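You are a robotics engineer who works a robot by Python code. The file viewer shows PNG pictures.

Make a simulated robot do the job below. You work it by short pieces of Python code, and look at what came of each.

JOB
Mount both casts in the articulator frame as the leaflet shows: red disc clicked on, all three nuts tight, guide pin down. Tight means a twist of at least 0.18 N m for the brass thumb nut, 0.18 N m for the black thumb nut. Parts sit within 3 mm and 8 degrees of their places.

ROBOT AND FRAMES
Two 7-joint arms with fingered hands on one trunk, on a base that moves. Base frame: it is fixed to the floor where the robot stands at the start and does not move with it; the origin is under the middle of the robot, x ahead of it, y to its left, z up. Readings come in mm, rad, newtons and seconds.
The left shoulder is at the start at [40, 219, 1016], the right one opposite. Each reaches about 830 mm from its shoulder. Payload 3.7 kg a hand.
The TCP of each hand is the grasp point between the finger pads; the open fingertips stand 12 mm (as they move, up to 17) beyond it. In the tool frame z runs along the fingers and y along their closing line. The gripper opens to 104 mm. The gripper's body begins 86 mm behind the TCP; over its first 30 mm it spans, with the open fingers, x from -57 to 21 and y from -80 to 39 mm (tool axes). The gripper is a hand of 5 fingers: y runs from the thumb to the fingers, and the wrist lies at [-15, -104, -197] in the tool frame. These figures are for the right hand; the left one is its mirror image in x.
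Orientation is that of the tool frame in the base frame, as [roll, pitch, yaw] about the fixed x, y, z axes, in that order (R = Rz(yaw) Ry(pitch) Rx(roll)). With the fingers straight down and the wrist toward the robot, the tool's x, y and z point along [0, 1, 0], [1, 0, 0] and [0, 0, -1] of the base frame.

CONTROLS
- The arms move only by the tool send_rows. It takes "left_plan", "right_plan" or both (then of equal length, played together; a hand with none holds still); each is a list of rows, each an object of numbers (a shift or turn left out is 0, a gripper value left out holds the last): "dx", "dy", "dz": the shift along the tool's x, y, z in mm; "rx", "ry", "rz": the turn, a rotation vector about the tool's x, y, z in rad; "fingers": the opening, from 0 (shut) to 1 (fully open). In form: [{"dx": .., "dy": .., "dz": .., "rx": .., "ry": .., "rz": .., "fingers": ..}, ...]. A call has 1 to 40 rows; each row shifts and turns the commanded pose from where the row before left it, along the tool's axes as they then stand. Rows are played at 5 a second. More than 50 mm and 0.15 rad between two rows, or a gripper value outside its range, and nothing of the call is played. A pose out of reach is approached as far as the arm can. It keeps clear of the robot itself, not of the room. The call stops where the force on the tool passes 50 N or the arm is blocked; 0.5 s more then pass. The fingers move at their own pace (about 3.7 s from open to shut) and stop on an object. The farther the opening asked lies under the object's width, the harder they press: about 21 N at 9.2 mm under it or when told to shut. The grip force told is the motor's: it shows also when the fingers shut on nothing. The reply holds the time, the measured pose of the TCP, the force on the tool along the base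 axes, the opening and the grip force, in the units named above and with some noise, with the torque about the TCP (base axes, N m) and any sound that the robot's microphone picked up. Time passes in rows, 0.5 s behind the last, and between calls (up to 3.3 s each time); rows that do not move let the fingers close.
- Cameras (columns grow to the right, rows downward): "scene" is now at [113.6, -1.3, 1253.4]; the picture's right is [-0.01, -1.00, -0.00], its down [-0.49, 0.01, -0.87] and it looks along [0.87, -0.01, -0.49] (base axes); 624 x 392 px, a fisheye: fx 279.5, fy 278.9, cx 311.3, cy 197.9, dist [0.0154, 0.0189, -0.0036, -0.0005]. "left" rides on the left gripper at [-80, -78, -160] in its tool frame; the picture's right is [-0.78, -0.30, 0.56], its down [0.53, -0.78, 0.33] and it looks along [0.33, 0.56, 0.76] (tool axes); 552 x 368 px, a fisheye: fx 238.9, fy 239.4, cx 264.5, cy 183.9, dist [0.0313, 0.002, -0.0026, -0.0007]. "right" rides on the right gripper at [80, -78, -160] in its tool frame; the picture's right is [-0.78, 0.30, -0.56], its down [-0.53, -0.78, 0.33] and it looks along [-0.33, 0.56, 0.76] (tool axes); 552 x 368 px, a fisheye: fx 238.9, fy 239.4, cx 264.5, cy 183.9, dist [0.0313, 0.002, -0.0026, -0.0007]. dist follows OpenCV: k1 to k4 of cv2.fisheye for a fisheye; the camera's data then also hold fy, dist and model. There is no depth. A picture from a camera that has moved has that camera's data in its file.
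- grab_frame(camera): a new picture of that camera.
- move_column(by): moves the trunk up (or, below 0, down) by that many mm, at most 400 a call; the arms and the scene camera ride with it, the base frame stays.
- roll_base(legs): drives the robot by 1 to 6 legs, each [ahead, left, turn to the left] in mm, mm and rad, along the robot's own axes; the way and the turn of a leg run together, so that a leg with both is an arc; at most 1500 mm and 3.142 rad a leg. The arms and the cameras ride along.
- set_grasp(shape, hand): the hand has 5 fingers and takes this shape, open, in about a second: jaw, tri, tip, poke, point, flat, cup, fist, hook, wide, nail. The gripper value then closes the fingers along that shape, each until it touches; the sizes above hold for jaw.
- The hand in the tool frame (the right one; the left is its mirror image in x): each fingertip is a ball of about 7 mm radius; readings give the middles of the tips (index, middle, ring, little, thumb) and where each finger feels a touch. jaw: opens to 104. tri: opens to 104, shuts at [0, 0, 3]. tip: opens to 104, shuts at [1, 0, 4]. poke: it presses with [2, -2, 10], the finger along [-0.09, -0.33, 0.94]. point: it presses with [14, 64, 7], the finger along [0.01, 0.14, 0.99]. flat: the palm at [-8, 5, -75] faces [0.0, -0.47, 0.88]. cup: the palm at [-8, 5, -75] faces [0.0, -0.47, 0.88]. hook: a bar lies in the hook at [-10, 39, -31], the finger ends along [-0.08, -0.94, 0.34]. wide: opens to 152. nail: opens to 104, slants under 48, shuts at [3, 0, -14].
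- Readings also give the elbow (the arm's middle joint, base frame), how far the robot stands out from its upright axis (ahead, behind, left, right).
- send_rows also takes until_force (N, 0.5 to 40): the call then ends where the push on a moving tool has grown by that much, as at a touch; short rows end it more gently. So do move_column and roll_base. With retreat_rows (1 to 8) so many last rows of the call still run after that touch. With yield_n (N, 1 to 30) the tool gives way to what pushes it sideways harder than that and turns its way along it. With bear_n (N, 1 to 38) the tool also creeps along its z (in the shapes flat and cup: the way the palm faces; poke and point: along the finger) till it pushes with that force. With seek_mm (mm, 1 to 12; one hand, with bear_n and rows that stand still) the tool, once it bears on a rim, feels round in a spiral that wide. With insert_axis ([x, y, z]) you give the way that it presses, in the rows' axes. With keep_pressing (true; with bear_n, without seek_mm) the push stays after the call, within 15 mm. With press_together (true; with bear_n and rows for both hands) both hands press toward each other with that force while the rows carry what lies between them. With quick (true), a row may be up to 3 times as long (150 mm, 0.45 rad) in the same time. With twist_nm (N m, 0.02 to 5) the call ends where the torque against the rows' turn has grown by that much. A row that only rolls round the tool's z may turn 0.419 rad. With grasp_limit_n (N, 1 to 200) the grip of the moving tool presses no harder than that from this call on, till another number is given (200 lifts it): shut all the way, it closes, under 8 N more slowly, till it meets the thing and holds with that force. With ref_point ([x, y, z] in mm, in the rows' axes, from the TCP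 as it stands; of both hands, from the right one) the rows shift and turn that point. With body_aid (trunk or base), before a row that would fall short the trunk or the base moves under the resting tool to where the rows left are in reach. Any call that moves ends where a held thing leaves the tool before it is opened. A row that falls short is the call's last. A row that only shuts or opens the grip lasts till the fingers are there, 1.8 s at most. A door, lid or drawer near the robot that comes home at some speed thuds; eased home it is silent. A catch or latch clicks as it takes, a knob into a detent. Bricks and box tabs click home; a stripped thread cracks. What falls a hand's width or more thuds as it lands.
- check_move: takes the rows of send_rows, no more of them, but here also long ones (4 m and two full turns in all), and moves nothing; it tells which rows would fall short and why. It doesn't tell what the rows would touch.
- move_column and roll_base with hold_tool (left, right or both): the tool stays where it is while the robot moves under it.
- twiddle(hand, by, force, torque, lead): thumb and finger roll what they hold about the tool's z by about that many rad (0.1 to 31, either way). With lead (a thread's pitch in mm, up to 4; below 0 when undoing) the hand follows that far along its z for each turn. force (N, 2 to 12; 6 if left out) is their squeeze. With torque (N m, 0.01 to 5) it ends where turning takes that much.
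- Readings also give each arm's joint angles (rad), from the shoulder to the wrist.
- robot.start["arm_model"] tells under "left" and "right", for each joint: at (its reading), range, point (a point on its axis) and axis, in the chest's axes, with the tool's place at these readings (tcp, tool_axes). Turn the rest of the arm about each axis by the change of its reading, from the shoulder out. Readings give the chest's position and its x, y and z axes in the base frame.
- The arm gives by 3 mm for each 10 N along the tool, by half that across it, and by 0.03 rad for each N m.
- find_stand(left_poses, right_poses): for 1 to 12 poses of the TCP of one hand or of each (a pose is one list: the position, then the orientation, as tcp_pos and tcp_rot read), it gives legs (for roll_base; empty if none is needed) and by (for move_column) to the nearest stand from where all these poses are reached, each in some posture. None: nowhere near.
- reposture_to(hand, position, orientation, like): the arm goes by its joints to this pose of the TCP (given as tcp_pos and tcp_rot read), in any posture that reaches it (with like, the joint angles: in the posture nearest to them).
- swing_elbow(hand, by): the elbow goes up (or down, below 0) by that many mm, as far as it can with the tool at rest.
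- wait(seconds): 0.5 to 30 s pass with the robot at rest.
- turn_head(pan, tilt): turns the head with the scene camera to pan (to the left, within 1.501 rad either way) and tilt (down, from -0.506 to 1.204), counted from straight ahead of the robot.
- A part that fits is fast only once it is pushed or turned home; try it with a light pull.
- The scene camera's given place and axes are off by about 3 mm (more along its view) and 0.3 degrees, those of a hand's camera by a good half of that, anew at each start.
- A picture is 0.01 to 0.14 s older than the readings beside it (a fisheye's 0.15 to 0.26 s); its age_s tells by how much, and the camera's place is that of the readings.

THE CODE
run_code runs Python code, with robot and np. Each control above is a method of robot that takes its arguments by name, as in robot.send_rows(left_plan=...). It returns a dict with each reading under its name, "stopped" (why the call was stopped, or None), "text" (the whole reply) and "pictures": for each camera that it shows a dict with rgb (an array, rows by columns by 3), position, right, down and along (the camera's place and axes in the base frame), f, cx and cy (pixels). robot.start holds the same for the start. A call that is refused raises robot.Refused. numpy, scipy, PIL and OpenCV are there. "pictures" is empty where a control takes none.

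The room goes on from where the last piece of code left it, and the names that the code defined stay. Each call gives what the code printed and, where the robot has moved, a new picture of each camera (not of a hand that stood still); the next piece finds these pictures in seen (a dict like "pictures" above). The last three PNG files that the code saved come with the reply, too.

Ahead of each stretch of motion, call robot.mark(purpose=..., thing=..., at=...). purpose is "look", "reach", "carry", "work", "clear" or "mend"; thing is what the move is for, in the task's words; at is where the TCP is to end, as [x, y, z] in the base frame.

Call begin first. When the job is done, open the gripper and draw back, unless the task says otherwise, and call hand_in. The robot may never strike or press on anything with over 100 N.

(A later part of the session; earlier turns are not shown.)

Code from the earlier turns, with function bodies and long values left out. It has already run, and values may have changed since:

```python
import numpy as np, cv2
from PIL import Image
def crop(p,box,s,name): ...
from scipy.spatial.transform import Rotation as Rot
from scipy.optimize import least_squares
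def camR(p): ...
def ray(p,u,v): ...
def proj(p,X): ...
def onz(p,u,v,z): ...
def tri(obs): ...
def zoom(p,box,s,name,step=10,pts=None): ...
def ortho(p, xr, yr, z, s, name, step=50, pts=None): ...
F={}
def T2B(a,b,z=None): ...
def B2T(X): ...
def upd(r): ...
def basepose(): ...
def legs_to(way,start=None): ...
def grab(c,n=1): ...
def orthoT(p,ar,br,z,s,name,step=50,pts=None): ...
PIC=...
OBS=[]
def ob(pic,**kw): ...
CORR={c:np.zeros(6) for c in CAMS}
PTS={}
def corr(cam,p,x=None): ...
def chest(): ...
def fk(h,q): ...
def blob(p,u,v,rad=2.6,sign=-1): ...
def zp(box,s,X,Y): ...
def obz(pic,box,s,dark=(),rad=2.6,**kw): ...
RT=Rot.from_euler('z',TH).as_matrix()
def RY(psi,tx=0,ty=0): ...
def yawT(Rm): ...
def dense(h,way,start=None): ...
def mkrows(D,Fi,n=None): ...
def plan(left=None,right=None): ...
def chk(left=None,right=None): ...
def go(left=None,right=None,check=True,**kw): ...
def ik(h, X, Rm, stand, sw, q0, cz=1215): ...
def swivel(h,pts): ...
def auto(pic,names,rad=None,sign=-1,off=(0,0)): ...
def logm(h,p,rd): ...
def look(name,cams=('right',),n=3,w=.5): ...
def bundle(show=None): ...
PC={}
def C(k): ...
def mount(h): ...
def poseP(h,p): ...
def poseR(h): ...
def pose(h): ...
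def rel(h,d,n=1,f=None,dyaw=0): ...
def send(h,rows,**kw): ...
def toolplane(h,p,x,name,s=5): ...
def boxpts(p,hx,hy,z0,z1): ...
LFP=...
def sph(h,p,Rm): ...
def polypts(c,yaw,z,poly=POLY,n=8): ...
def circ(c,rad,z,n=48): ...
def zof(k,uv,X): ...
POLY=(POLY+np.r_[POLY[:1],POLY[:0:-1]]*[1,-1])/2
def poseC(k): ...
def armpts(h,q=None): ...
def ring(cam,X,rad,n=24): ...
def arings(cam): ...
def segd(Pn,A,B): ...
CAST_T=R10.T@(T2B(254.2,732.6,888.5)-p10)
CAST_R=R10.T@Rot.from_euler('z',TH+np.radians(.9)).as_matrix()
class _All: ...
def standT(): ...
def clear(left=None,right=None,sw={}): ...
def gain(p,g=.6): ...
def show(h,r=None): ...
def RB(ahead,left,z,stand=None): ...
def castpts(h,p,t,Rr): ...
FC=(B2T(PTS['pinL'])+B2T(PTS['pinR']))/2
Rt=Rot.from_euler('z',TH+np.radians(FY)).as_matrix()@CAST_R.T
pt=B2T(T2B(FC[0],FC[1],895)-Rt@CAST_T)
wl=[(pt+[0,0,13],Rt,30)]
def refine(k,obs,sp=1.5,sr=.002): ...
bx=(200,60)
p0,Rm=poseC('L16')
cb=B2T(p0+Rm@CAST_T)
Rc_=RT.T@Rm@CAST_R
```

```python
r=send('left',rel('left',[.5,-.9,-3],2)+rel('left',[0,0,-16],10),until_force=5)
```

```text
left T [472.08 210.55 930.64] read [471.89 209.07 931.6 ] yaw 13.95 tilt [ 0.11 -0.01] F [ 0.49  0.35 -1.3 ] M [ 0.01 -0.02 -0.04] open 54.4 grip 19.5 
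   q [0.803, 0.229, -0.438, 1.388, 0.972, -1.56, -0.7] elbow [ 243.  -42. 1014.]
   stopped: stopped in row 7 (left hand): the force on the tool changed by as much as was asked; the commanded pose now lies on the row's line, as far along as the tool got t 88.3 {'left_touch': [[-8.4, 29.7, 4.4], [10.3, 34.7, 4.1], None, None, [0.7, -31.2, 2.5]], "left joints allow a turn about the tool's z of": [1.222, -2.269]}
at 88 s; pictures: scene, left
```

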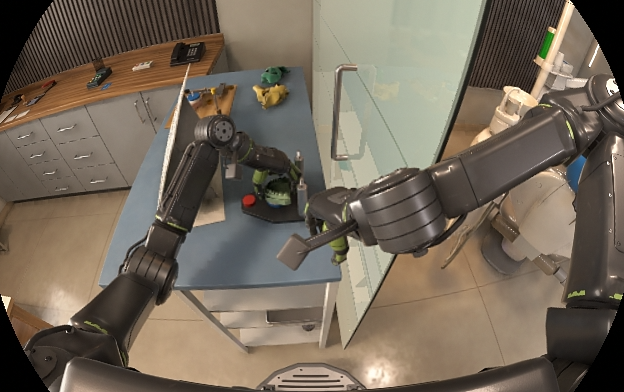

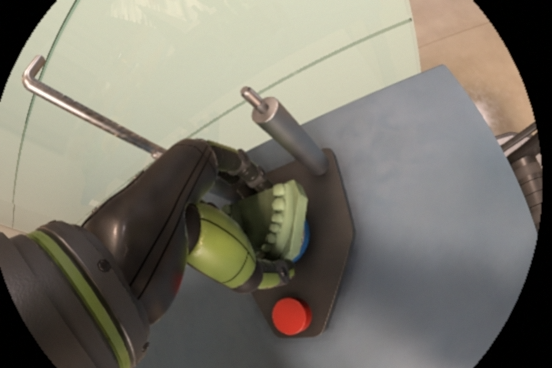

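```python
def redcenter(k,c0,z,rad=16):
    # fit circle of disc top using edge points away from the visible wall
    q=C(k); s=8; im=orthoT(q,(c0[0]-30,c0[0]+30),(c0[1]-30,c0[1]+30),z,s,None,1000).astype(float)
    red=(im[...,0]-im[...,1]); v=B2T(q['position'])[:2]-c0[:2]; v/=np.linalg.norm(v); pts=[]
    from scipy.ndimage import map_coordinates,gaussian_filter
    red=gaussian_filter(red,2)
    for t in np.arange(0,2*np.pi,.1):
        u=np.array([np.cos(t),np.sin(t)])
        if u@v>0.05: continue
        rr=np.arange(rad-5,rad+5,.05); val=map_coordinates(red,[(30-rr*u[0])*s,(30-rr*u[1])*s],order=1); hi,lo=val[:20].mean(),val[-20:].mean()
        pts.append(u*rr[np.argmin(abs(val-(hi+lo)/2))])
    pts=np.array(pts); f=least_squares(lambda x:np.linalg.norm(pts-x[:2],axis=1)-x[2],[0,0,rad],loss='soft_l1',f_scale=.3)
    print('disc',c0[:2]+f.x[:2],'r',f.x[2]); return proj(q,T2B(*(c0[:2]+f.x[:2]),z))
look('17',('left','right','scene'))
u=redcenter('L17',B2T(PTS['dtop']),905.3)
zoom(gain(L17),(230,75,340,275),6,'a.png',10,proj(C('L17'),castpts('left',L17,CAST_T,CAST_R)))
print(u,redcenter('L16',B2T(PTS['dtop']),905.3),zp(bx,4.5,420,1141))
```

```text
disc [398.16 216.52] r 16.116007356472256
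disc [399.01 216.75] r 16.122155748517763
[288.14 316.  ] [292.19 313.65] (292.8333333333333, 313.05555555555554)
at 89 s; pictures: scene, a.png
```

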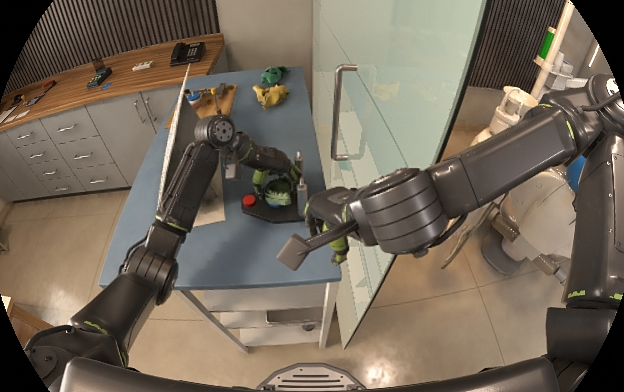

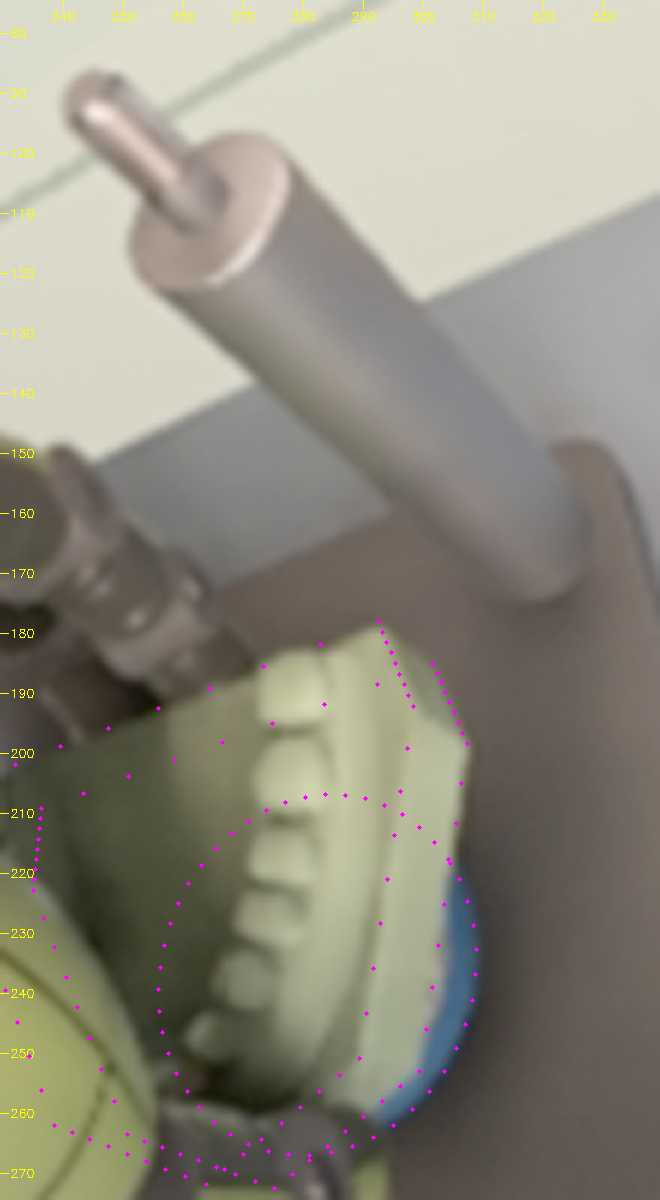

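```python
refine('L17',[(PTS['dtop'],u),(PTS['postR'],zp((230,75),6,210,211))])
p0,Rm=poseC('L17'); cb=B2T(p0+Rm@CAST_T); Rc_=RT.T@Rm@CAST_R; print(cb,FC,np.degrees(Rot.from_matrix(Rc_).as_rotvec()))
robot.mark(purpose="work",thing="green lower cast",at=T2B(472,210,924).tolist())
r=send('left',[{},{},{}],bear_n=8,seek_mm=3); print(r['text'].split('head pan')[-1])
```

```text
L17 shift [ 1.24 -0.7   0.8 ] res [[0.1, -0.0], [-0.1, -0.0]]
[470.87 215.15 902.5 ] [469.62 215.93 901.59] [-0.15  0.14  0.13]
left T [470.64 211.17 923.28] read [469.69 211.8  924.7 ] yaw 13.70 tilt [-0.32  0.25] F [-0.38 -1.87  1.2 ] M [-0.01  0.   -0.02] open 53.9 grip 18.7 
   q [0.792, 0.234, -0.436, 1.375, 0.976, -1.538, -0.723] elbow [ 241.  -46. 1012.]
   stopped: stopped in row 3 (left hand): it sank and bears again, or is held from two sides; the commanded pose is now the measured one t 93.4 {'left_mean force': [-0.56, -0.04, 2.68], 'left_touch': [[-7.3, 29.9, 3.7], [9.9, 34.3, 3.3], None, None, [-0.6, -32.4, 2.7]], "left joints allow a turn about the tool's z of": [1.222, -2.269], 'the left tool went since the first touch': [-0.6, 2.6, -6.6]}
, tilt: [-0.002, 0.848]
stopped in row 3 (left hand): it sank and bears again, or is held from two sides; the commanded pose is now the measured one
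at 93 s; pictures: scene, left
```

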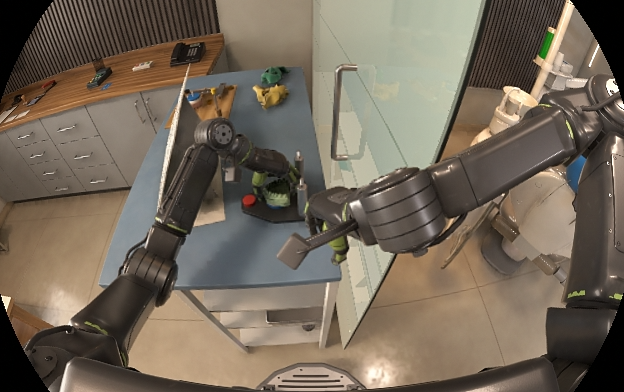

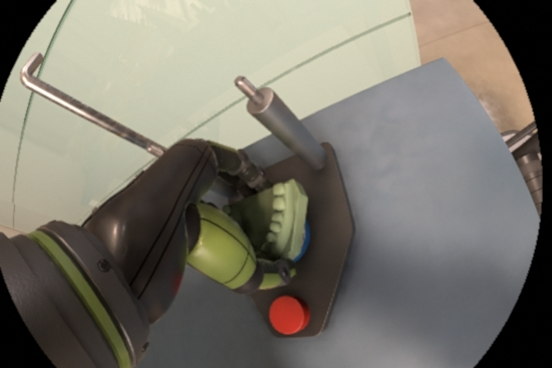

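```python
robot.mark(purpose="clear",thing="green lower cast",at=T2B(*RB(370,170,1080)).tolist())
r=send('left',[{'fingers':.72},{},{}]); print(r['left_fingertips'])
look('18',('left',),w=0)
u=redcenter('L18',B2T(PTS['dtop']),905.3)
zoom(gain(L18),(225,65,340,275),5.5,'a.png',10,proj(C('L18'),castpts('left',L18,CAST_T,CAST_R)))
p=B2T(pose('left')[0])
wl=[(p+[0,0,32],None,70),((462,205,1000),RY(32),100),((458,190,1040),None,120),(RB(370,170,1080),RY(20),180)]
print(clear(wl))
```

```text
left T [468.57 211.66 922.53] read [468.9  212.22 924.2 ] yaw 13.70 tilt [-0.26  0.2 ] F [ 0.31 -0.27  0.2 ] M [0.02 0.01 0.01] open 73.8 grip 0.1 
   q [0.791, 0.234, -0.436, 1.375, 0.976, -1.536, -0.724] elbow [ 238.  -43. 1014.]
   stopped: None t 95.7 {'left_mean force': [-0.26, -0.28, 0.38], "left joints allow a turn about the tool's z of": [1.222, -2.269]}
[[-8.9, 44.5, 4.5], [7.8, 45.7, 3.9], [25.1, -7.2, -56.7], [36.2, -8.1, -61.8], [-0.4, -44.4, 2.3]]
disc [396.63 215.8 ] r 16.163381458424894
clearance {'left-leaf': (21, 0.28), 'left-glass': (157, 0.0), 'right-leaf': (278, 1.0), 'right-glass': (59, 0.0), 'hh': (95, 0.82)} swivel {'left': 27, 'right': 112}
21
at 96 s; pictures: scene, left, a.png
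```

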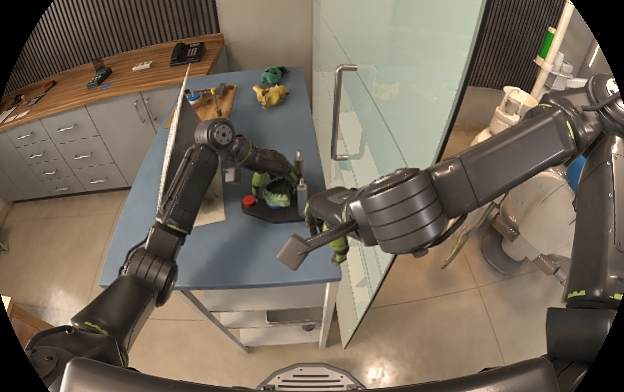

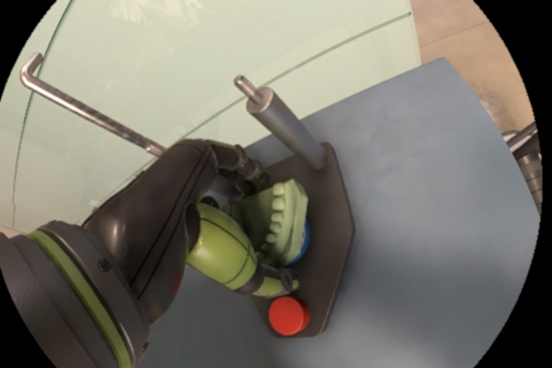

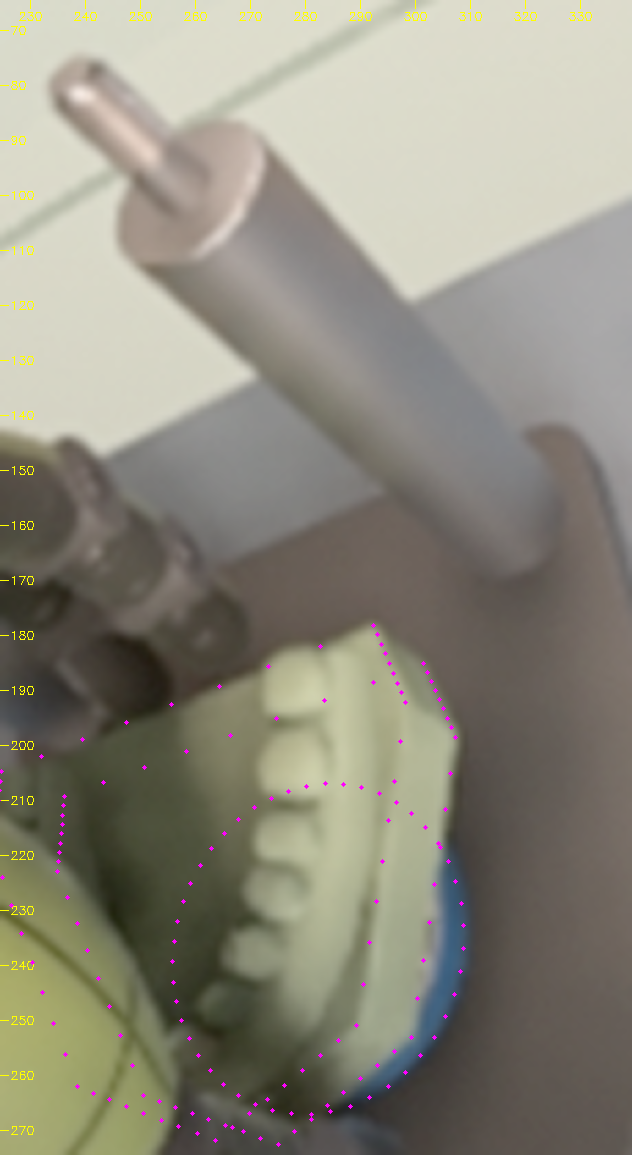

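```python
refine('L18',[(PTS['dtop'],u),(PTS['postR'],zp((225,65),5.5,192,192))])
p0,Rm=poseC('L18'); cb=B2T(p0+Rm@CAST_T); Rc_=RT.T@Rm@CAST_R; print(cb,FC,np.degrees(Rot.from_matrix(Rc_).as_rotvec()))
r=go(wl)
look('19',('right','scene','left'))
zoom(gain(R19),(200,60,340,180),8,'b.png',10,proj(C('R19'),np.vstack([polypts(FC[:2],0,929,POLY),circ(FC,28,895)])))
for stand in [(-300,800,0),(-300,800,20),(-280,820,30)]:
  for sw in (70,100,120):
    q=np.array([1.3,.7,-1.65,1.9,-2.4,1.2,-1.7])
    for ps in range(int(stand[2]),91,10): q,c,pts=ik('right',(188,863,912),RY(ps),stand,sw,q)
    print(stand,sw,q,round(c,4),pts[1].round(),round(segd(LFP,pts[1],pts[2])))
```

```text
L18 shift [2.61 0.23 0.75] res [[0.2, -0.1], [-0.2, -0.0]]
[469.13 217.41 894.44] [469.62 215.93 901.59] [ 0.11 -0.21 -0.09]
left T [ 361.93   38.91 1080.07] read [ 360.21   37.99 1080.9 ] yaw 20.12 tilt [-0.3   0.11] F [-0.17 -0.62 -0.4 ] M [ 0.01 -0.01  0.01] open 73.8 grip 0.0 
   q [0.789, 0.798, -0.311, 2.234, 1.51, -1.717, -0.049] elbow [  76.  -87. 1072.]
   stopped: None t 99.4 {"left joints allow a turn about the tool's z of": [3.142, -3.142]}
(-300, 800, 0) 70 [ 1.18  0.26 -1.31  1.34 -1.61  1.09 -3.77] 0.0 [  34.  519. 1100.] 93
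(-300, 800, 0) 100 [ 1.5   0.26 -1.82  1.34 -1.15  0.76 -3.85] 0.0 [  54.  518. 1187.] 102
(-300, 800, 0) 120 [ 1.7   0.18 -2.14  1.34 -0.72  0.58 -4.07] 0.0 [  58.  541. 1243.] 117
(-300, 800, 20) 70 [ 0.98  0.74 -1.1   1.73 -1.74  1.08 -3.55] 0.0 [  82.  492. 1084.] 60
(-300, 800, 20) 100 [ 1.51  0.78 -1.82  1.73 -1.41  0.67 -3.55] 0.0 [ 111.  493. 1194.] 73
(-300, 800, 20) 120 [ 1.81  0.67 -2.27  1.73 -1.03  0.41 -3.73] 0.0 [ 118.  523. 1263.] 94
(-280, 820, 30) 70 [ 0.63  1.01 -0.75  1.99 -1.8   1.1  -3.47] 0.0 [ 100.  486. 1075.] 46
(-280, 820, 30) 100 [ 1.49  1.13 -1.83  1.99 -1.58  0.65 -3.4 ] 0.0 [ 138.  486. 1196.] 60
(-280, 820, 30) 120 [ 1.97  0.98 -2.46  1.99 -1.34  0.35 -3.48] 0.0 [ 150.  520. 1272.] 85
at 100 s; pictures: scene, left, b.png
```

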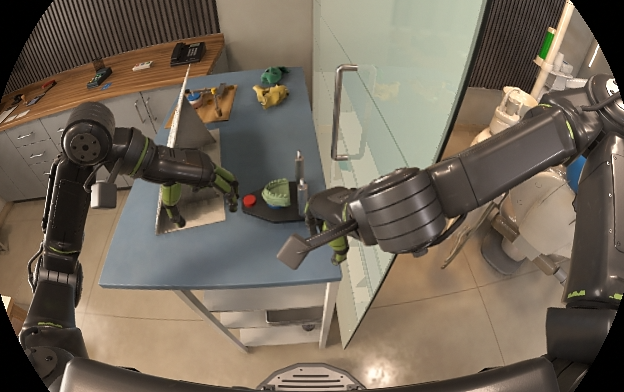

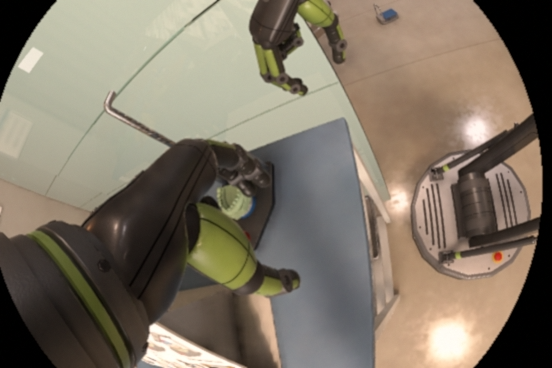

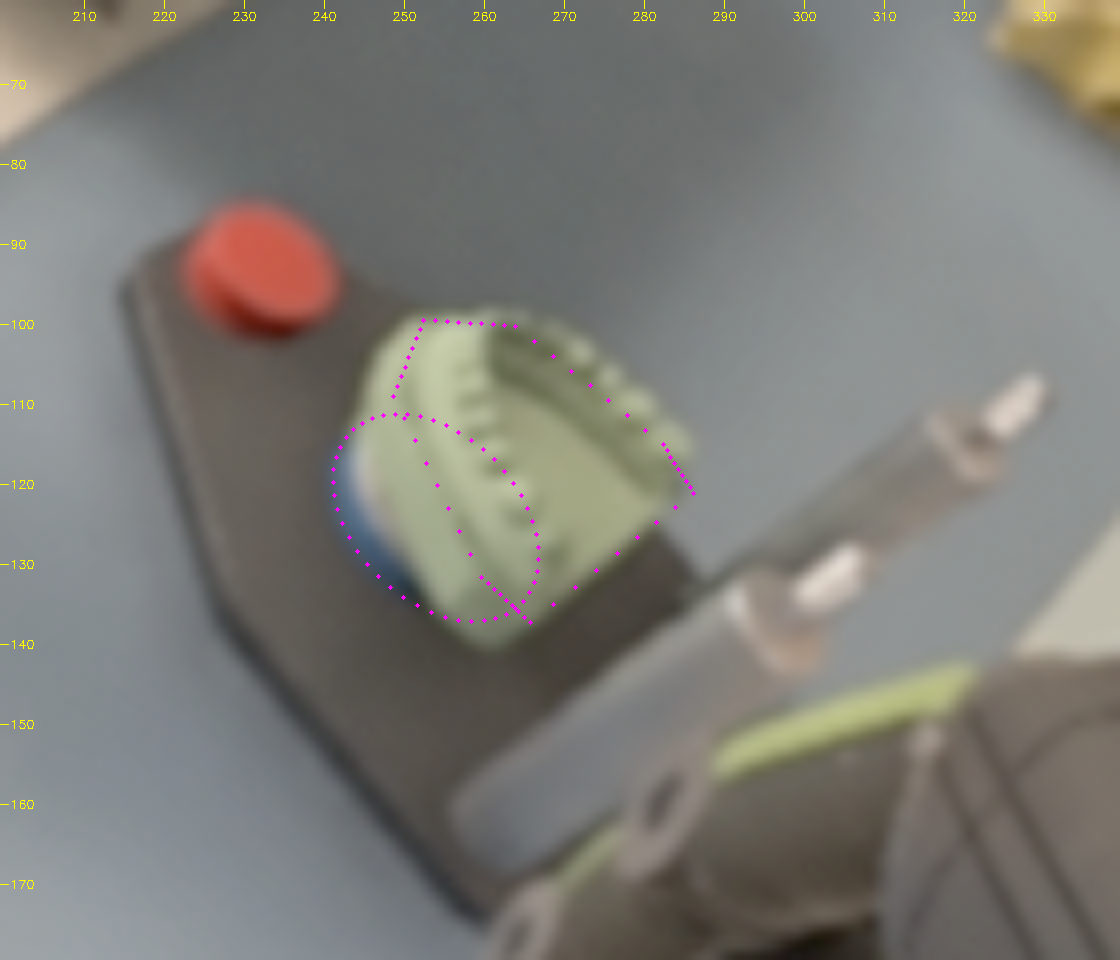

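```python
for stand in [(-300,600,0),(-300,520,10),(-280,520,25),(-300,450,15)]:
  for sw in (40,70,100,120):
    q=np.array([1.3,.5,-1.3,1.9,.8,-1.4,1.3])
    for ps in range(int(stand[2]),91,5): q,c,pts=ik('left',(195,863,910),RY(ps),stand,sw,q)
    print(stand,sw,q,round(c,4),pts[1].round(),round(segd(LFP,pts[1],pts[2])))
for stand in [(-300,800,0),(-300,700,0),(-300,600,0)]:
  for sw in (100,120):
    q,c,pts=ik('right',(135,773,930),RY(-51),stand,sw,np.array([1.758, 0.272, -2.211, 1.667, -1.841, 1.482, -0.604]))
    print(stand,sw,q,round(c,4),pts[1].round(),round(segd(LFP,pts[1],pts[2])))
zoom(L9,(190,265,345,368),8,'a.png',10)
zoom(R9,(25,85,125,205),8,'b.png',10)
```

```text
(-300, 600, 0) 40 [ 0.75  0.37 -0.66  1.6   0.07 -2.31  1.88] 0.0 [ -40.  922. 1003.] 182
(-300, 600, 0) 70 [ 1.07  0.59 -1.19  1.6   0.71 -2.15  2.33] 0.0 [ -12.  980. 1088.] 182
(-300, 600, 0) 100 [ 1.51  0.61 -1.82  1.6   1.17 -1.84  2.58] 0.0 [  14.  986. 1191.] 182
(-300, 600, 0) 120 [ 1.76  0.51 -2.21  1.6   1.41 -1.59  2.66] 0.0 [  26.  959. 1256.] 182
(-300, 520, 10) 40 [ 0.83  0.31 -0.68  1.43  0.04 -2.13  1.71] 0.0 [ -77.  869. 1019.] 182
(-300, 520, 10) 70 [ 1.12  0.51 -1.21  1.43  0.62 -2.01  2.09] 0.0 [ -62.  925. 1095.] 182
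(-300, 520, 10) 100 [ 1.5   0.53 -1.81  1.43  1.08 -1.74  2.34] 0.0 [ -41.  934. 1188.] 182
(-300, 520, 10) 120 [ 1.72  0.44 -2.18  1.43  1.34 -1.52  2.42] 0.0 [ -28.  912. 1247.] 182
(-280, 520, 25) 40 [ 0.95  0.04 -0.85  1.21  0.04 -2.02  1.69] 0.0 [ -91.  848. 1039.] 182
(-280, 520, 25) 70 [ 1.2   0.18 -1.32  1.21  0.59 -1.92  2.  ] 0.0 [ -80.  896. 1104.] 182
(-280, 520, 25) 100 [ 1.49  0.18 -1.81  1.21  1.07 -1.69  2.22] 0.0 [ -64.  903. 1184.] 182
(-280, 520, 25) 120 [ 1.67  0.1  -2.13  1.21  1.35 -1.5   2.29] 0.0 [ -53.  885. 1234.] 182
(-300, 450, 15) 40 [ 0.89  0.31 -0.66  1.28  0.04 -1.97  1.59] 0.0 [ -97.  819. 1032.] 181
(-300, 450, 15) 70 [ 1.15  0.49 -1.2   1.28  0.57 -1.88  1.91] 0.0 [ -91.  870. 1101.] 182
(-300, 450, 15) 100 [ 1.49  0.51 -1.79  1.28  1.02 -1.64  2.14] 0.0 [ -75.  881. 1185.] 182
(-300, 450, 15) 120 [ 1.69  0.43 -2.17  1.28  1.3  -1.45  2.23] 0.0 [ -61.  863. 1238.] 182
(-300, 800, 0) 100 [ 1.56  0.12 -1.84  1.76 -1.99  1.85 -0.6 ] 0.0 [  61.  562. 1204.] 166
(-300, 800, 0) 120 [ 1.8   0.02 -2.09  1.76 -1.77  1.58 -0.52] 0.0 [  55.  591. 1275.] 203
(-300, 700, 0) 100 [ 1.54 -0.19 -1.82  1.42 -1.94  1.85 -0.64] 0.0 [  51.  560. 1199.] 171
(-300, 700, 0) 120 [ 1.75 -0.27 -2.05  1.42 -1.68  1.62 -0.58] 0.0 [  41.  582. 1258.] 204
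(-300, 600, 0) 100 [ 1.49 -0.55 -1.83  0.9  -1.95  1.81 -0.81] 0.0 [   3.  563. 1188.] 201
(-300, 600, 0) 120 [ 1.65 -0.6  -2.06  0.9  -1.63  1.66 -0.77] 0.0 [  -5.  575. 1225.] 221
at 100 s; pictures: a.png, b.png
```

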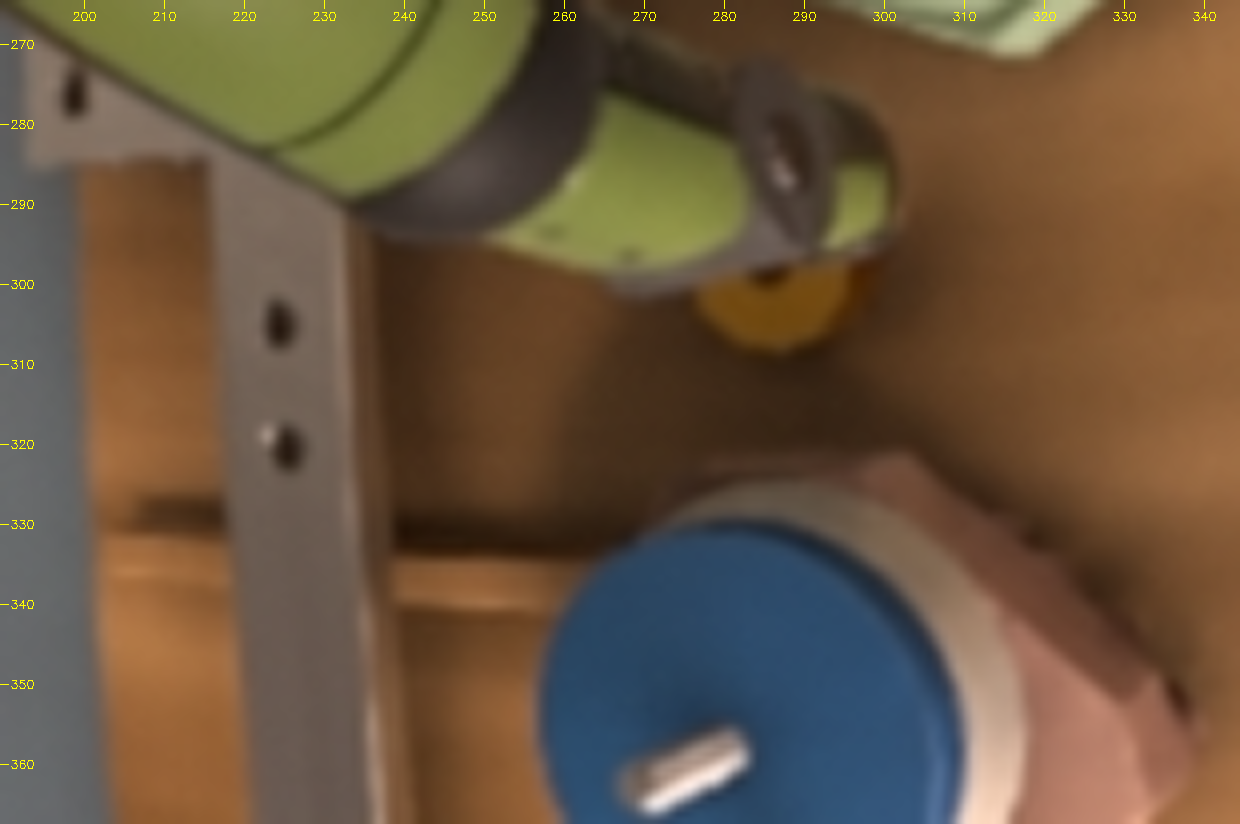

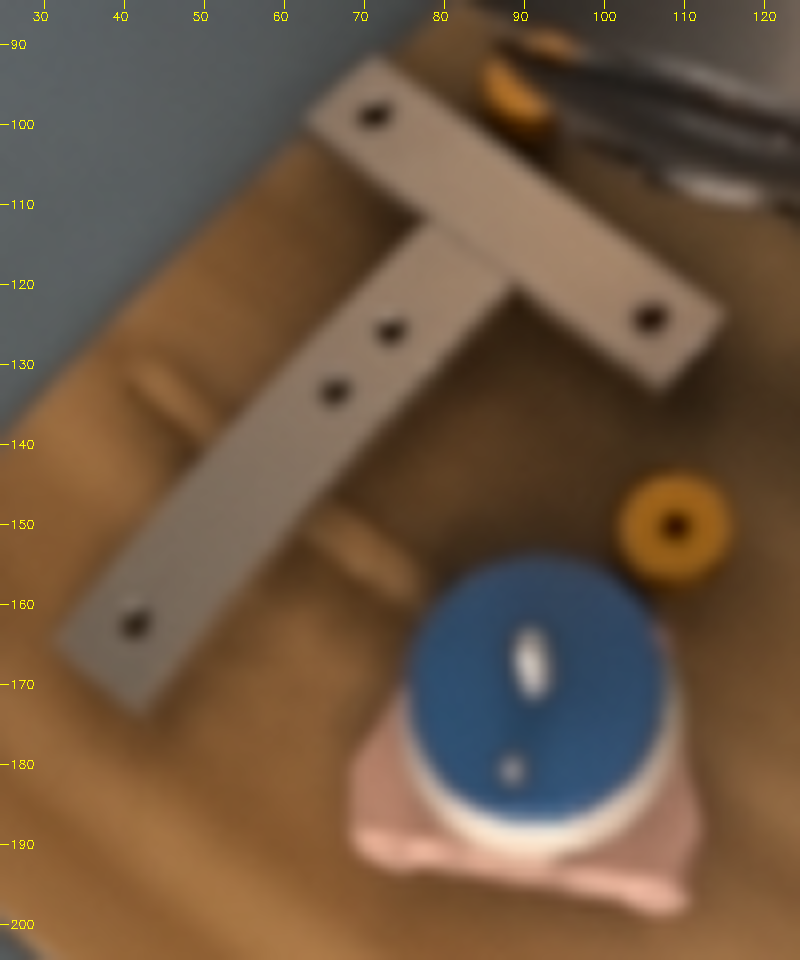

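```python
robot.mark(purpose="reach",thing="pink upper cast",at=T2B(135,773,932).tolist())
lg=legs_to([(40,-365,60),(-325,-30,0),(-305,770,0)]); print(lg)
r=upd(robot.roll_base(legs=lg)); print(r['stopped'],standT())
look('20',('scene','right','left')); show('left'); show('right')
zoom(S20,(220,155,400,295),6,'a.png',10,proj(C('S20'),np.array(list(PTS.values()))))
```

```text
[[-157.633077035255, 428.81920518085826, -0.42413966251338364], [-155.61279414731462, 494.9249466026106, -1.0471975511965976], [19.999999999999996, 799.9999999999999, 0.0]]
None (np.float64(-317.93156929851494), np.float64(785.4189310446901), np.float64(1.2798280716636892))
left T [  43.09  962.23 1080.44] read [  43.95  961.24 1080.2 ] yaw -62.91 tilt [-0.29  0.18] F [0.74 0.16 0.  ] M [-0.01  0.03 -0.02] open 73.8 grip 0.1 
   q [0.789, 0.798, -0.311, 2.234, 1.51, -1.716, -0.049] elbow [-114. 1226. 1072.]
right T [  16.06  763.49 1040.65] read [  16.48  762.38 1039.8 ] yaw 26.26 tilt [ 0.05 -0.16] F [ 0.47 -1.51 -0.1 ] M [-0.01  0.01 -0.02] open 47.7 grip 0.1 
   q [2.016, 0.51, -1.89, 2.445, -2.075, 1.197, -1.485] elbow [ -11.  430. 1336.]
at 110 s; pictures: scene, right, left, a.png
```

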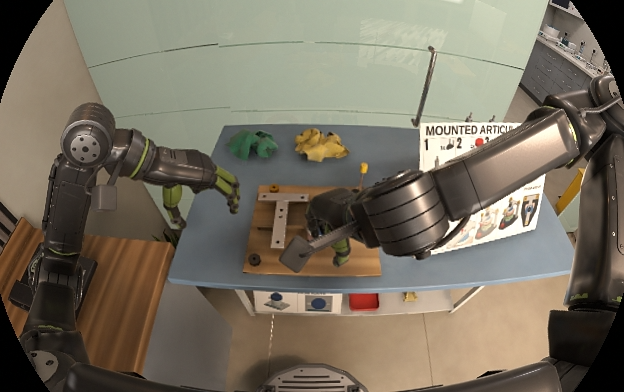

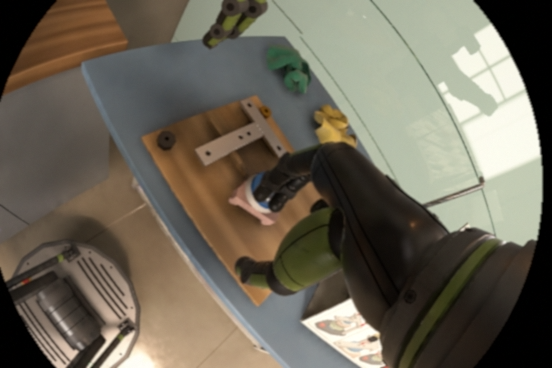

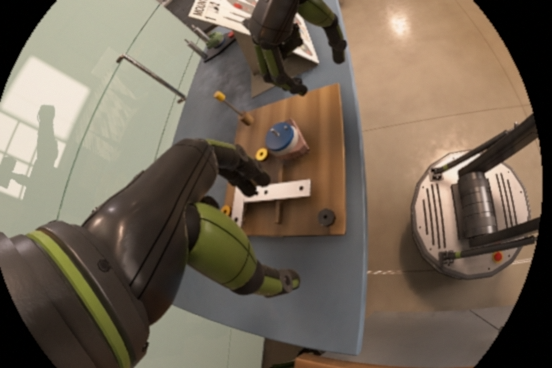

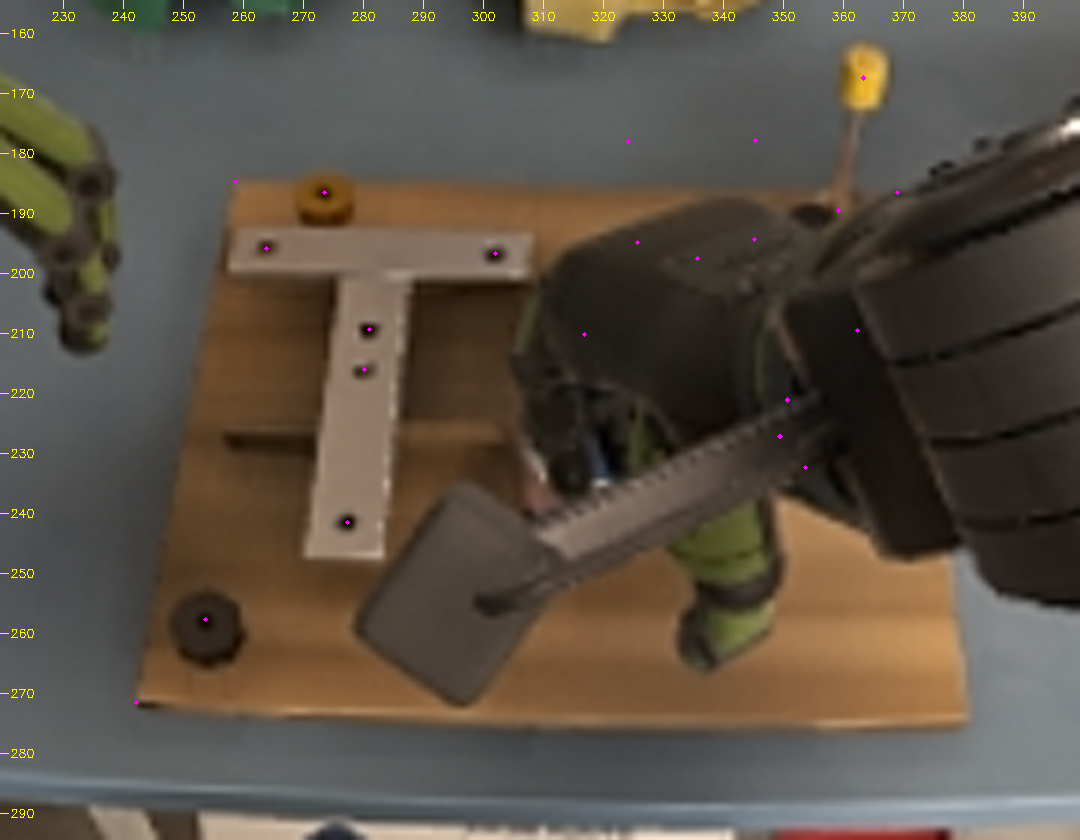

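```python
obz('R9',(25,85),8,upC=(536,688),upS=(531,643),upP=(512,767))
obz('S6',(240,155),6,upC=(537,473),upS=(542,431),upP=(566,499))
obz('L6',(380,170),6,upC=(562,521),upS=(581,517),upP=(611,553))
for n in('upC','upS','upP'): PTS[n]=tri([(C(o[0]),o[2],o[3]) for o in OBS if o[1]==n])[0]; print(n,B2T(PTS[n]))
uc=B2T(PTS['upC'])
wr=[((uc[0],uc[1],1010),RY(-52),150,.75),((uc[0],uc[1],985),None,80,.75)]
wl=[((90,1090,1080),RY(15),150,.5)]
if clear(wl,wr)>20:
    r=go(wl,wr)
    look('21',('right','left','scene'))
    zoom(gain(R21,.8),(165,175,285,285),9,'a.png',10,proj(C('R21'),np.array(list(PTS.values()))))
    zoom(gain(L20,.8),(245,105,325,175),12,'b.png',10,proj(C('L20'),np.array(list(PTS.values()))))
    zoom(gain(R20,.8),(215,160,295,235),12,'c.png',10,proj(C('R20'),np.array(list(PTS.values()))))
```

```text
upC [137.46 769.59 934.44]
upS [137.04 768.85 960.07]
upP [118.59 760.89 945.48]
clearance {'left-leaf': (342, 0.0), 'left-glass': (736, 0.1), 'right-leaf': (135, 0.85), 'right-glass': (559, 1.0), 'hh': (90, 0.82)} swivel {'left': 45, 'right': 112}
left T [  90.25 1090.56 1080.27] read [  90.58 1090.06 1081.2 ] yaw 15.32 tilt [0.19 0.23] F [-0.55 -0.27  0.1 ] M [ 0.01 -0.01  0.01] open 51.3 grip 0.1 
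   q [0.902, 1.117, -0.531, 2.302, 0.998, -1.815, 1.059] elbow [-164. 1287. 1141.]
   stopped: None t 113.9 {"left joints allow a turn about the tool's z of": [4.014, -2.094]}
right T [138.09 768.13 984.91] read [138.38 768.36 984.5 ] yaw -51.97 tilt [-0.06 -0.3 ] F [0.17 0.62 0.8 ] M [-0.03  0.03  0.02] open 75.5 grip 0.2 
   q [1.812, 0.07, -1.95, 1.684, -1.752, 1.712, -0.639] elbow [  32.  567. 1285.]
   stopped: None t 113.9 {"right joints allow a turn about the tool's z of": [4.189, -1.92]}
at 114 s; pictures: scene, right, left, a.png, b.png, c.png
```

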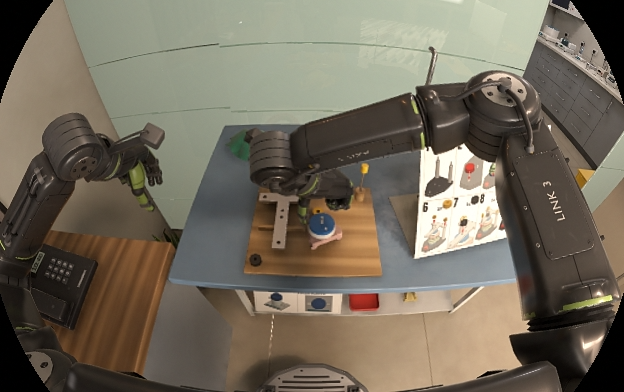

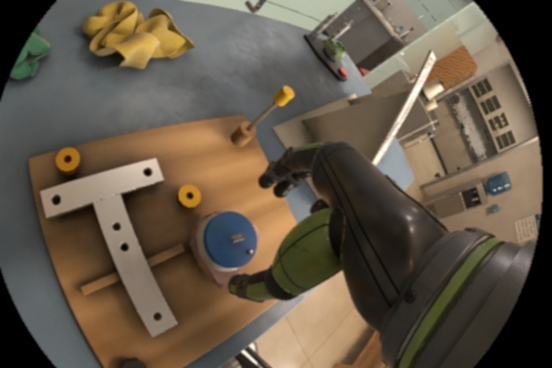

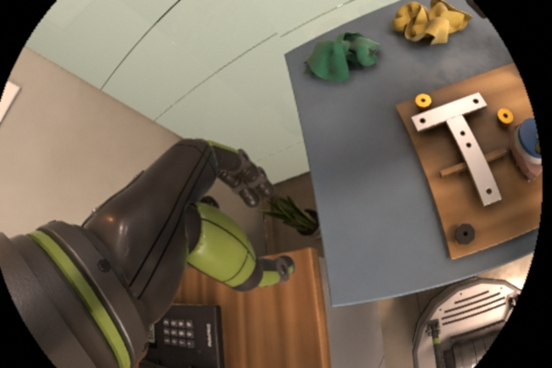

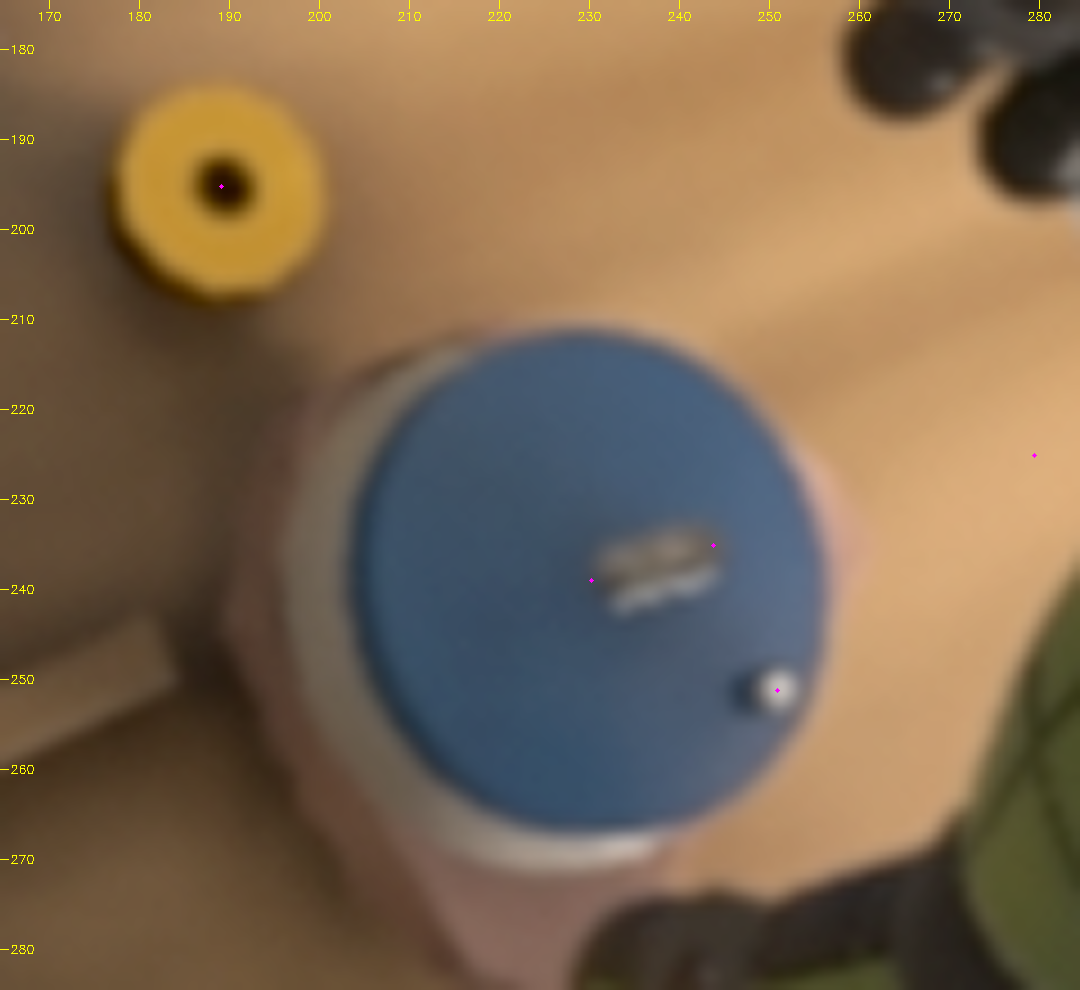

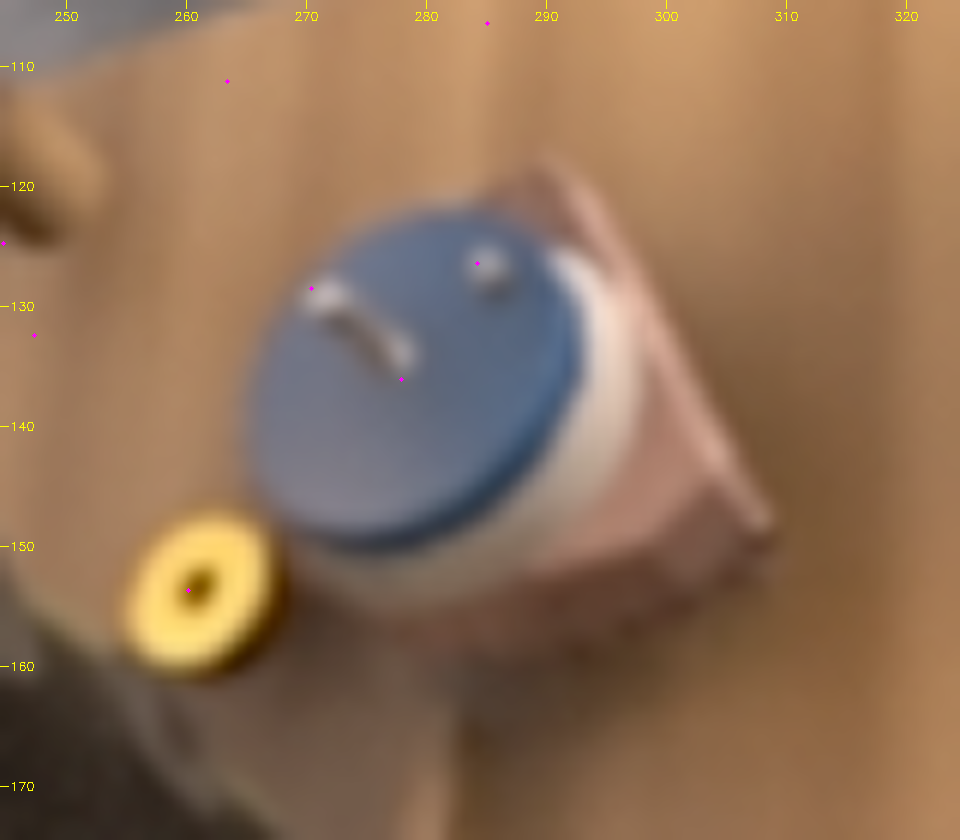

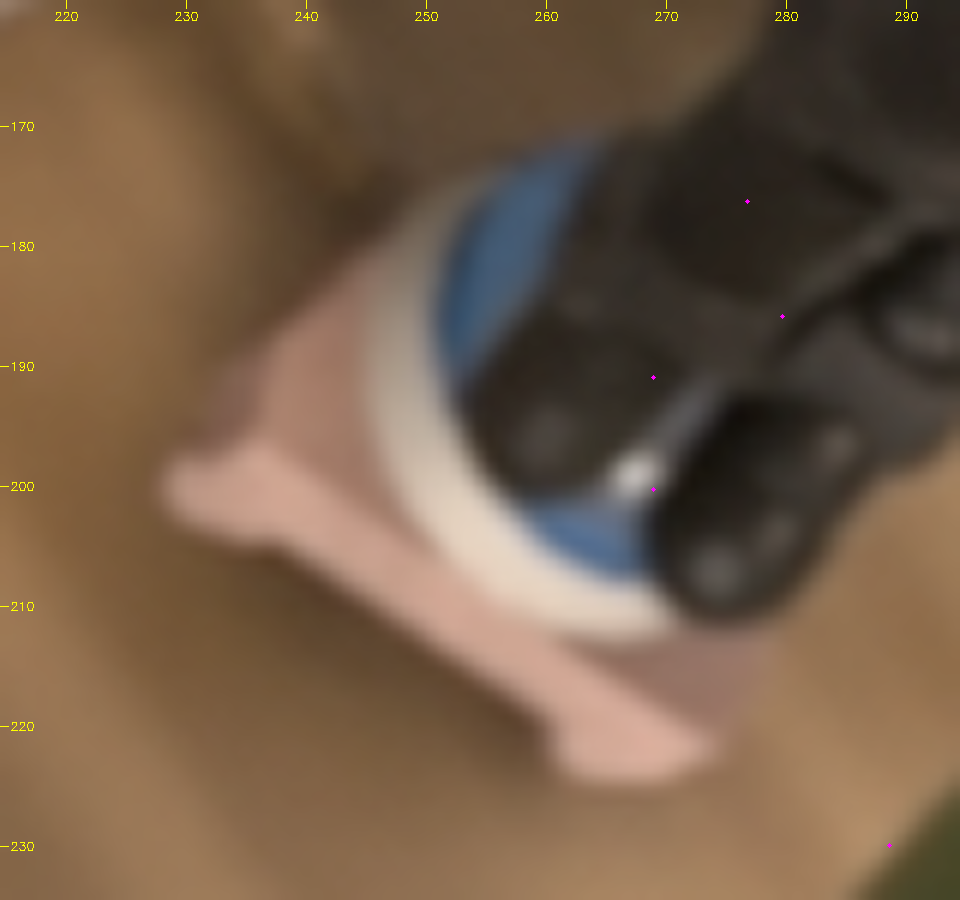

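```python
auto('R21',['tL','tR','tP','tS','tG','nut1','nut2'],rad=5.5)
auto('L20',['tG','nut2','blk'],rad=3)
auto('R20',['tG','tS','tP','tL'],rad=3)
auto('L21',['tL','tR','tP','tS','tG','nut1','nut2','blk'],rad=3.5)
auto('S21',['tL','tR','tS','tG','blk'],rad=2.6)
obz('L20',(245,105),12,upC=(410,371),upS=(328,295),upP=(487,263),uBL=(716,487),uBR=(546,152),uHL=(665,538))
obz('R21',(165,175),9,upC=(597,576),upS=(703,553),upP=(778,687))
obz('R20',(215,160),12,upP=(636,474),uBL=(268,440),uBR=(716,743))
obz('R9',(25,85),8,uBL=(352,828),uBR=(688,888))
obz('L9',(190,265),8,upS=(640,790),uHR=(1135,703))
OBS[:]=[o for o in OBS if not o[1].endswith('_old') and o[0]!='S21']
bundle(['upC','upS','upP','uBL','uBR','tL','tR','tP','tS','tG','nut1','nut2','blk'])
Image.fromarray(np.hstack([orthoT(gain(C('R21'),.8),(85,185),(720,820),z,6,None,10) for z in (935.5,919)])).save('a.png')
Image.fromarray(np.hstack([orthoT(gain(C('L20'),.8),(85,185),(720,820),z,6,None,10) for z in (935.5,919)])).save('b.png')
Image.fromarray(np.hstack([orthoT(gain(C(k),.8),(85,185),(720,820),z,6,None,10) for k,z in (('R20',919),('L9',919))])).save('c.png')
```

```text
tL [-0.   0.5]; tR [0.17 0.25]; tP [0.27 0.3 ]; tS [0.15 0.41]; tG [-0.04  0.2 ]; nut1 [0.43 0.28]; nut2 [0.41 0.14]; 
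tG [0.71 0.51]; nut2 [ 0.86 -0.15]; blk [1.14 0.63]; 
tG [-0.99 -1.65]; tS [-0.75 -1.35]; tP [-0.83 -1.23]; tL [-0.82 -1.29]; 
tL [0.15 0.51]; tR [0.5  0.44]; tP [0.52 0.53]; tS [0.43 0.43]; tG [0.44 0.46]; nut1 [0.43 0.44]; nut2 [0.73 0.49]; blk [0.33 0.79]; 
tL [0.31 0.21]; tR [0.18 1.66]; tS [0.38 0.15]; tG [0.34 0.17]; blk [0.68 0.44]; 
scene [ 0.58  0.76 -3.53] [-0.03  0.16  0.  ]
left [ 0.1   0.5  -0.17] [-0.1   0.18  0.06]
right [-0.26 -0.72  0.78] [-0.1   0.08  0.06]
{'L': [0.3, 0.4, -0.2], 'L12': [0.2, -0.1, 0.1], 'L13': [-0.2, -0.8, -0.4], 'L20': [-0.5, -0.2, 1.0], 'L21': [-0.3, -0.2, 0.5], 'L3': [0.2, 1.1, 0.3], 'L4': [0.8, 0.0, -0.1], 'L6': [0.3, 0.4, 0.0], 'L9': [-0.7, 0.1, -1.4], 'R': [0.7, 0.1, -0.0], 'R12': [-0.7, -0.4, 0.1], 'R13': [-0.4, -1.7, 0.8], 'R20': [0.8, 1.1, -1.0], 'R21': [-0.3, -0.1, -0.0], 'R3': [0.6, -0.4, -0.1], 'R4': [0.6, 0.4, -1.0], 'R5': [-1.0, -0.1, 0.6], 'R6': [0.8, 0.7, 0.0], 'R7': [-1.4, -0.1, -0.3], 'R8': [0.5, -0.2, 1.1], 'R9': [-0.6, -0.3, 0.2], 'S': [0.5, -0.0, 0.6], 'S12': [0.8, 0.8, 0.4], 'S13': [1.2, 0.6, 0.2], 'S3': [-1.2, -0.6, -0.5], 'S4': [-0.5, -0.3, -0.5], 'S6': [-0.4, -0.2, -0.8]}
tL [234.21 910.34 910.51] sd [0.71 0.68 1.35] err {'S4': 0.1, 'R4': 0.1, 'L4': 0.1, 'S3': 0.1, 'L3': 0.2, 'R5': 0.2, 'L6': 0.1, 'S6': 0.2, 'L9': 0.1, 'R9': 0.1, 'R21': 0.1, 'R20': 0.1, 'L21': 0.2}
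tR [233.41 814.45 910.42] sd [0.62 0.64 1.31] err {'S4': 0.1, 'R4': 0.1, 'L4': 0.0, 'S3': 0.1, 'R5': 0.2, 'R6': 0.1, 'L6': 0.1, 'S6': 0.1, 'R7': 0.0, 'R8': 0.1, 'R9': 0.1, 'R21': 0.0, 'L21': 0.0}
tP [191.85 862.86 910.52] sd [0.65 0.66 1.3 ] err {'S4': 0.2, 'R4': 0.1, 'L4': 0.1, 'S3': 0.2, 'L3': 0.2, 'R5': 0.1, 'L6': 0.1, 'S6': 0.1, 'L9': 0.1, 'R9': 0.1, 'R21': 0.0, 'R20': 0.0, 'L21': 0.0}
tS [171.69 863.03 910.49] sd [0.65 0.66 1.3 ] err {'S4': 0.1, 'R4': 0.3, 'L4': 0.0, 'S3': 0.1, 'L3': 0.2, 'R5': 0.2, 'L6': 0.1, 'S6': 0.0, 'L9': 0.3, 'R9': 0.1, 'R21': 0.1, 'R20': 0.1, 'L21': 0.1}
tG [101.69 863.61 910.26] sd [0.65 0.67 1.29] err {'S4': 0.1, 'R4': 0.1, 'L4': 0.1, 'S3': 0.1, 'L3': 0.5, 'L6': 0.1, 'S6': 0.0, 'R9': 0.1, 'R21': 0.1, 'L20': 0.3, 'R20': 0.2, 'L21': 0.2}
nut1 [274.24 890.58 902.56] sd [0.74 0.68 1.43] err {'S4': 0.2, 'R4': 0.1, 'L4': 0.2, 'S3': 0.1, 'L3': 0.1, 'R5': 0.1, 'L6': 0.1, 'S6': 0.1, 'R21': 0.2, 'L21': 0.1}
nut2 [197.06 777.52 903.  ] sd [0.59 0.63 1.28] err {'S4': 0.1, 'R4': 0.2, 'L4': 0.1, 'S3': 0.1, 'L3': 0.1, 'R5': 0.3, 'R6': 0.2, 'S6': 0.1, 'R7': 0.1, 'R8': 0.0, 'R9': 0.1, 'R21': 0.1, 'L20': 0.1, 'L21': 0.1}
blk [ 62.1  912.27 903.74] sd [0.7  0.72 1.4 ] err {'S4': 0.1, 'R4': 0.1, 'L4': 0.1, 'S3': 0.1, 'L3': 0.2, 'L6': 0.0, 'S6': 0.2, 'L20': 0.1, 'L21': 0.0}
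upC [137.33 769.81 934.86] sd [0.63 0.7  1.35] err {'R9': 0.3, 'S6': 0.5, 'L6': 0.1, 'L20': 0.4, 'R21': 0.3}
upS [136.86 769.69 958.16] sd [0.61 0.66 1.24] err {'R9': 0.3, 'S6': 0.4, 'L6': 0.5, 'L20': 0.1, 'R21': 0.4, 'L9': 0.1}
upP [118.5  761.14 944.66] sd [0.62 0.68 1.29] err {'R9': 0.2, 'S6': 0.1, 'L6': 0.1, 'L20': 0.1, 'R21': 0.3, 'R20': 0.3}
uBL [ 94.54 789.42 918.92] sd [0.77 0.83 1.67] err {'L20': 0.6, 'R20': 1.1, 'R9': 0.4}
uBR [124.84 722.95 918.61] sd [0.78 0.89 1.66] err {'L20': 0.5, 'R20': 0.9, 'R9': 0.5}
at 114 s; pictures: a.png, b.png, c.png
```

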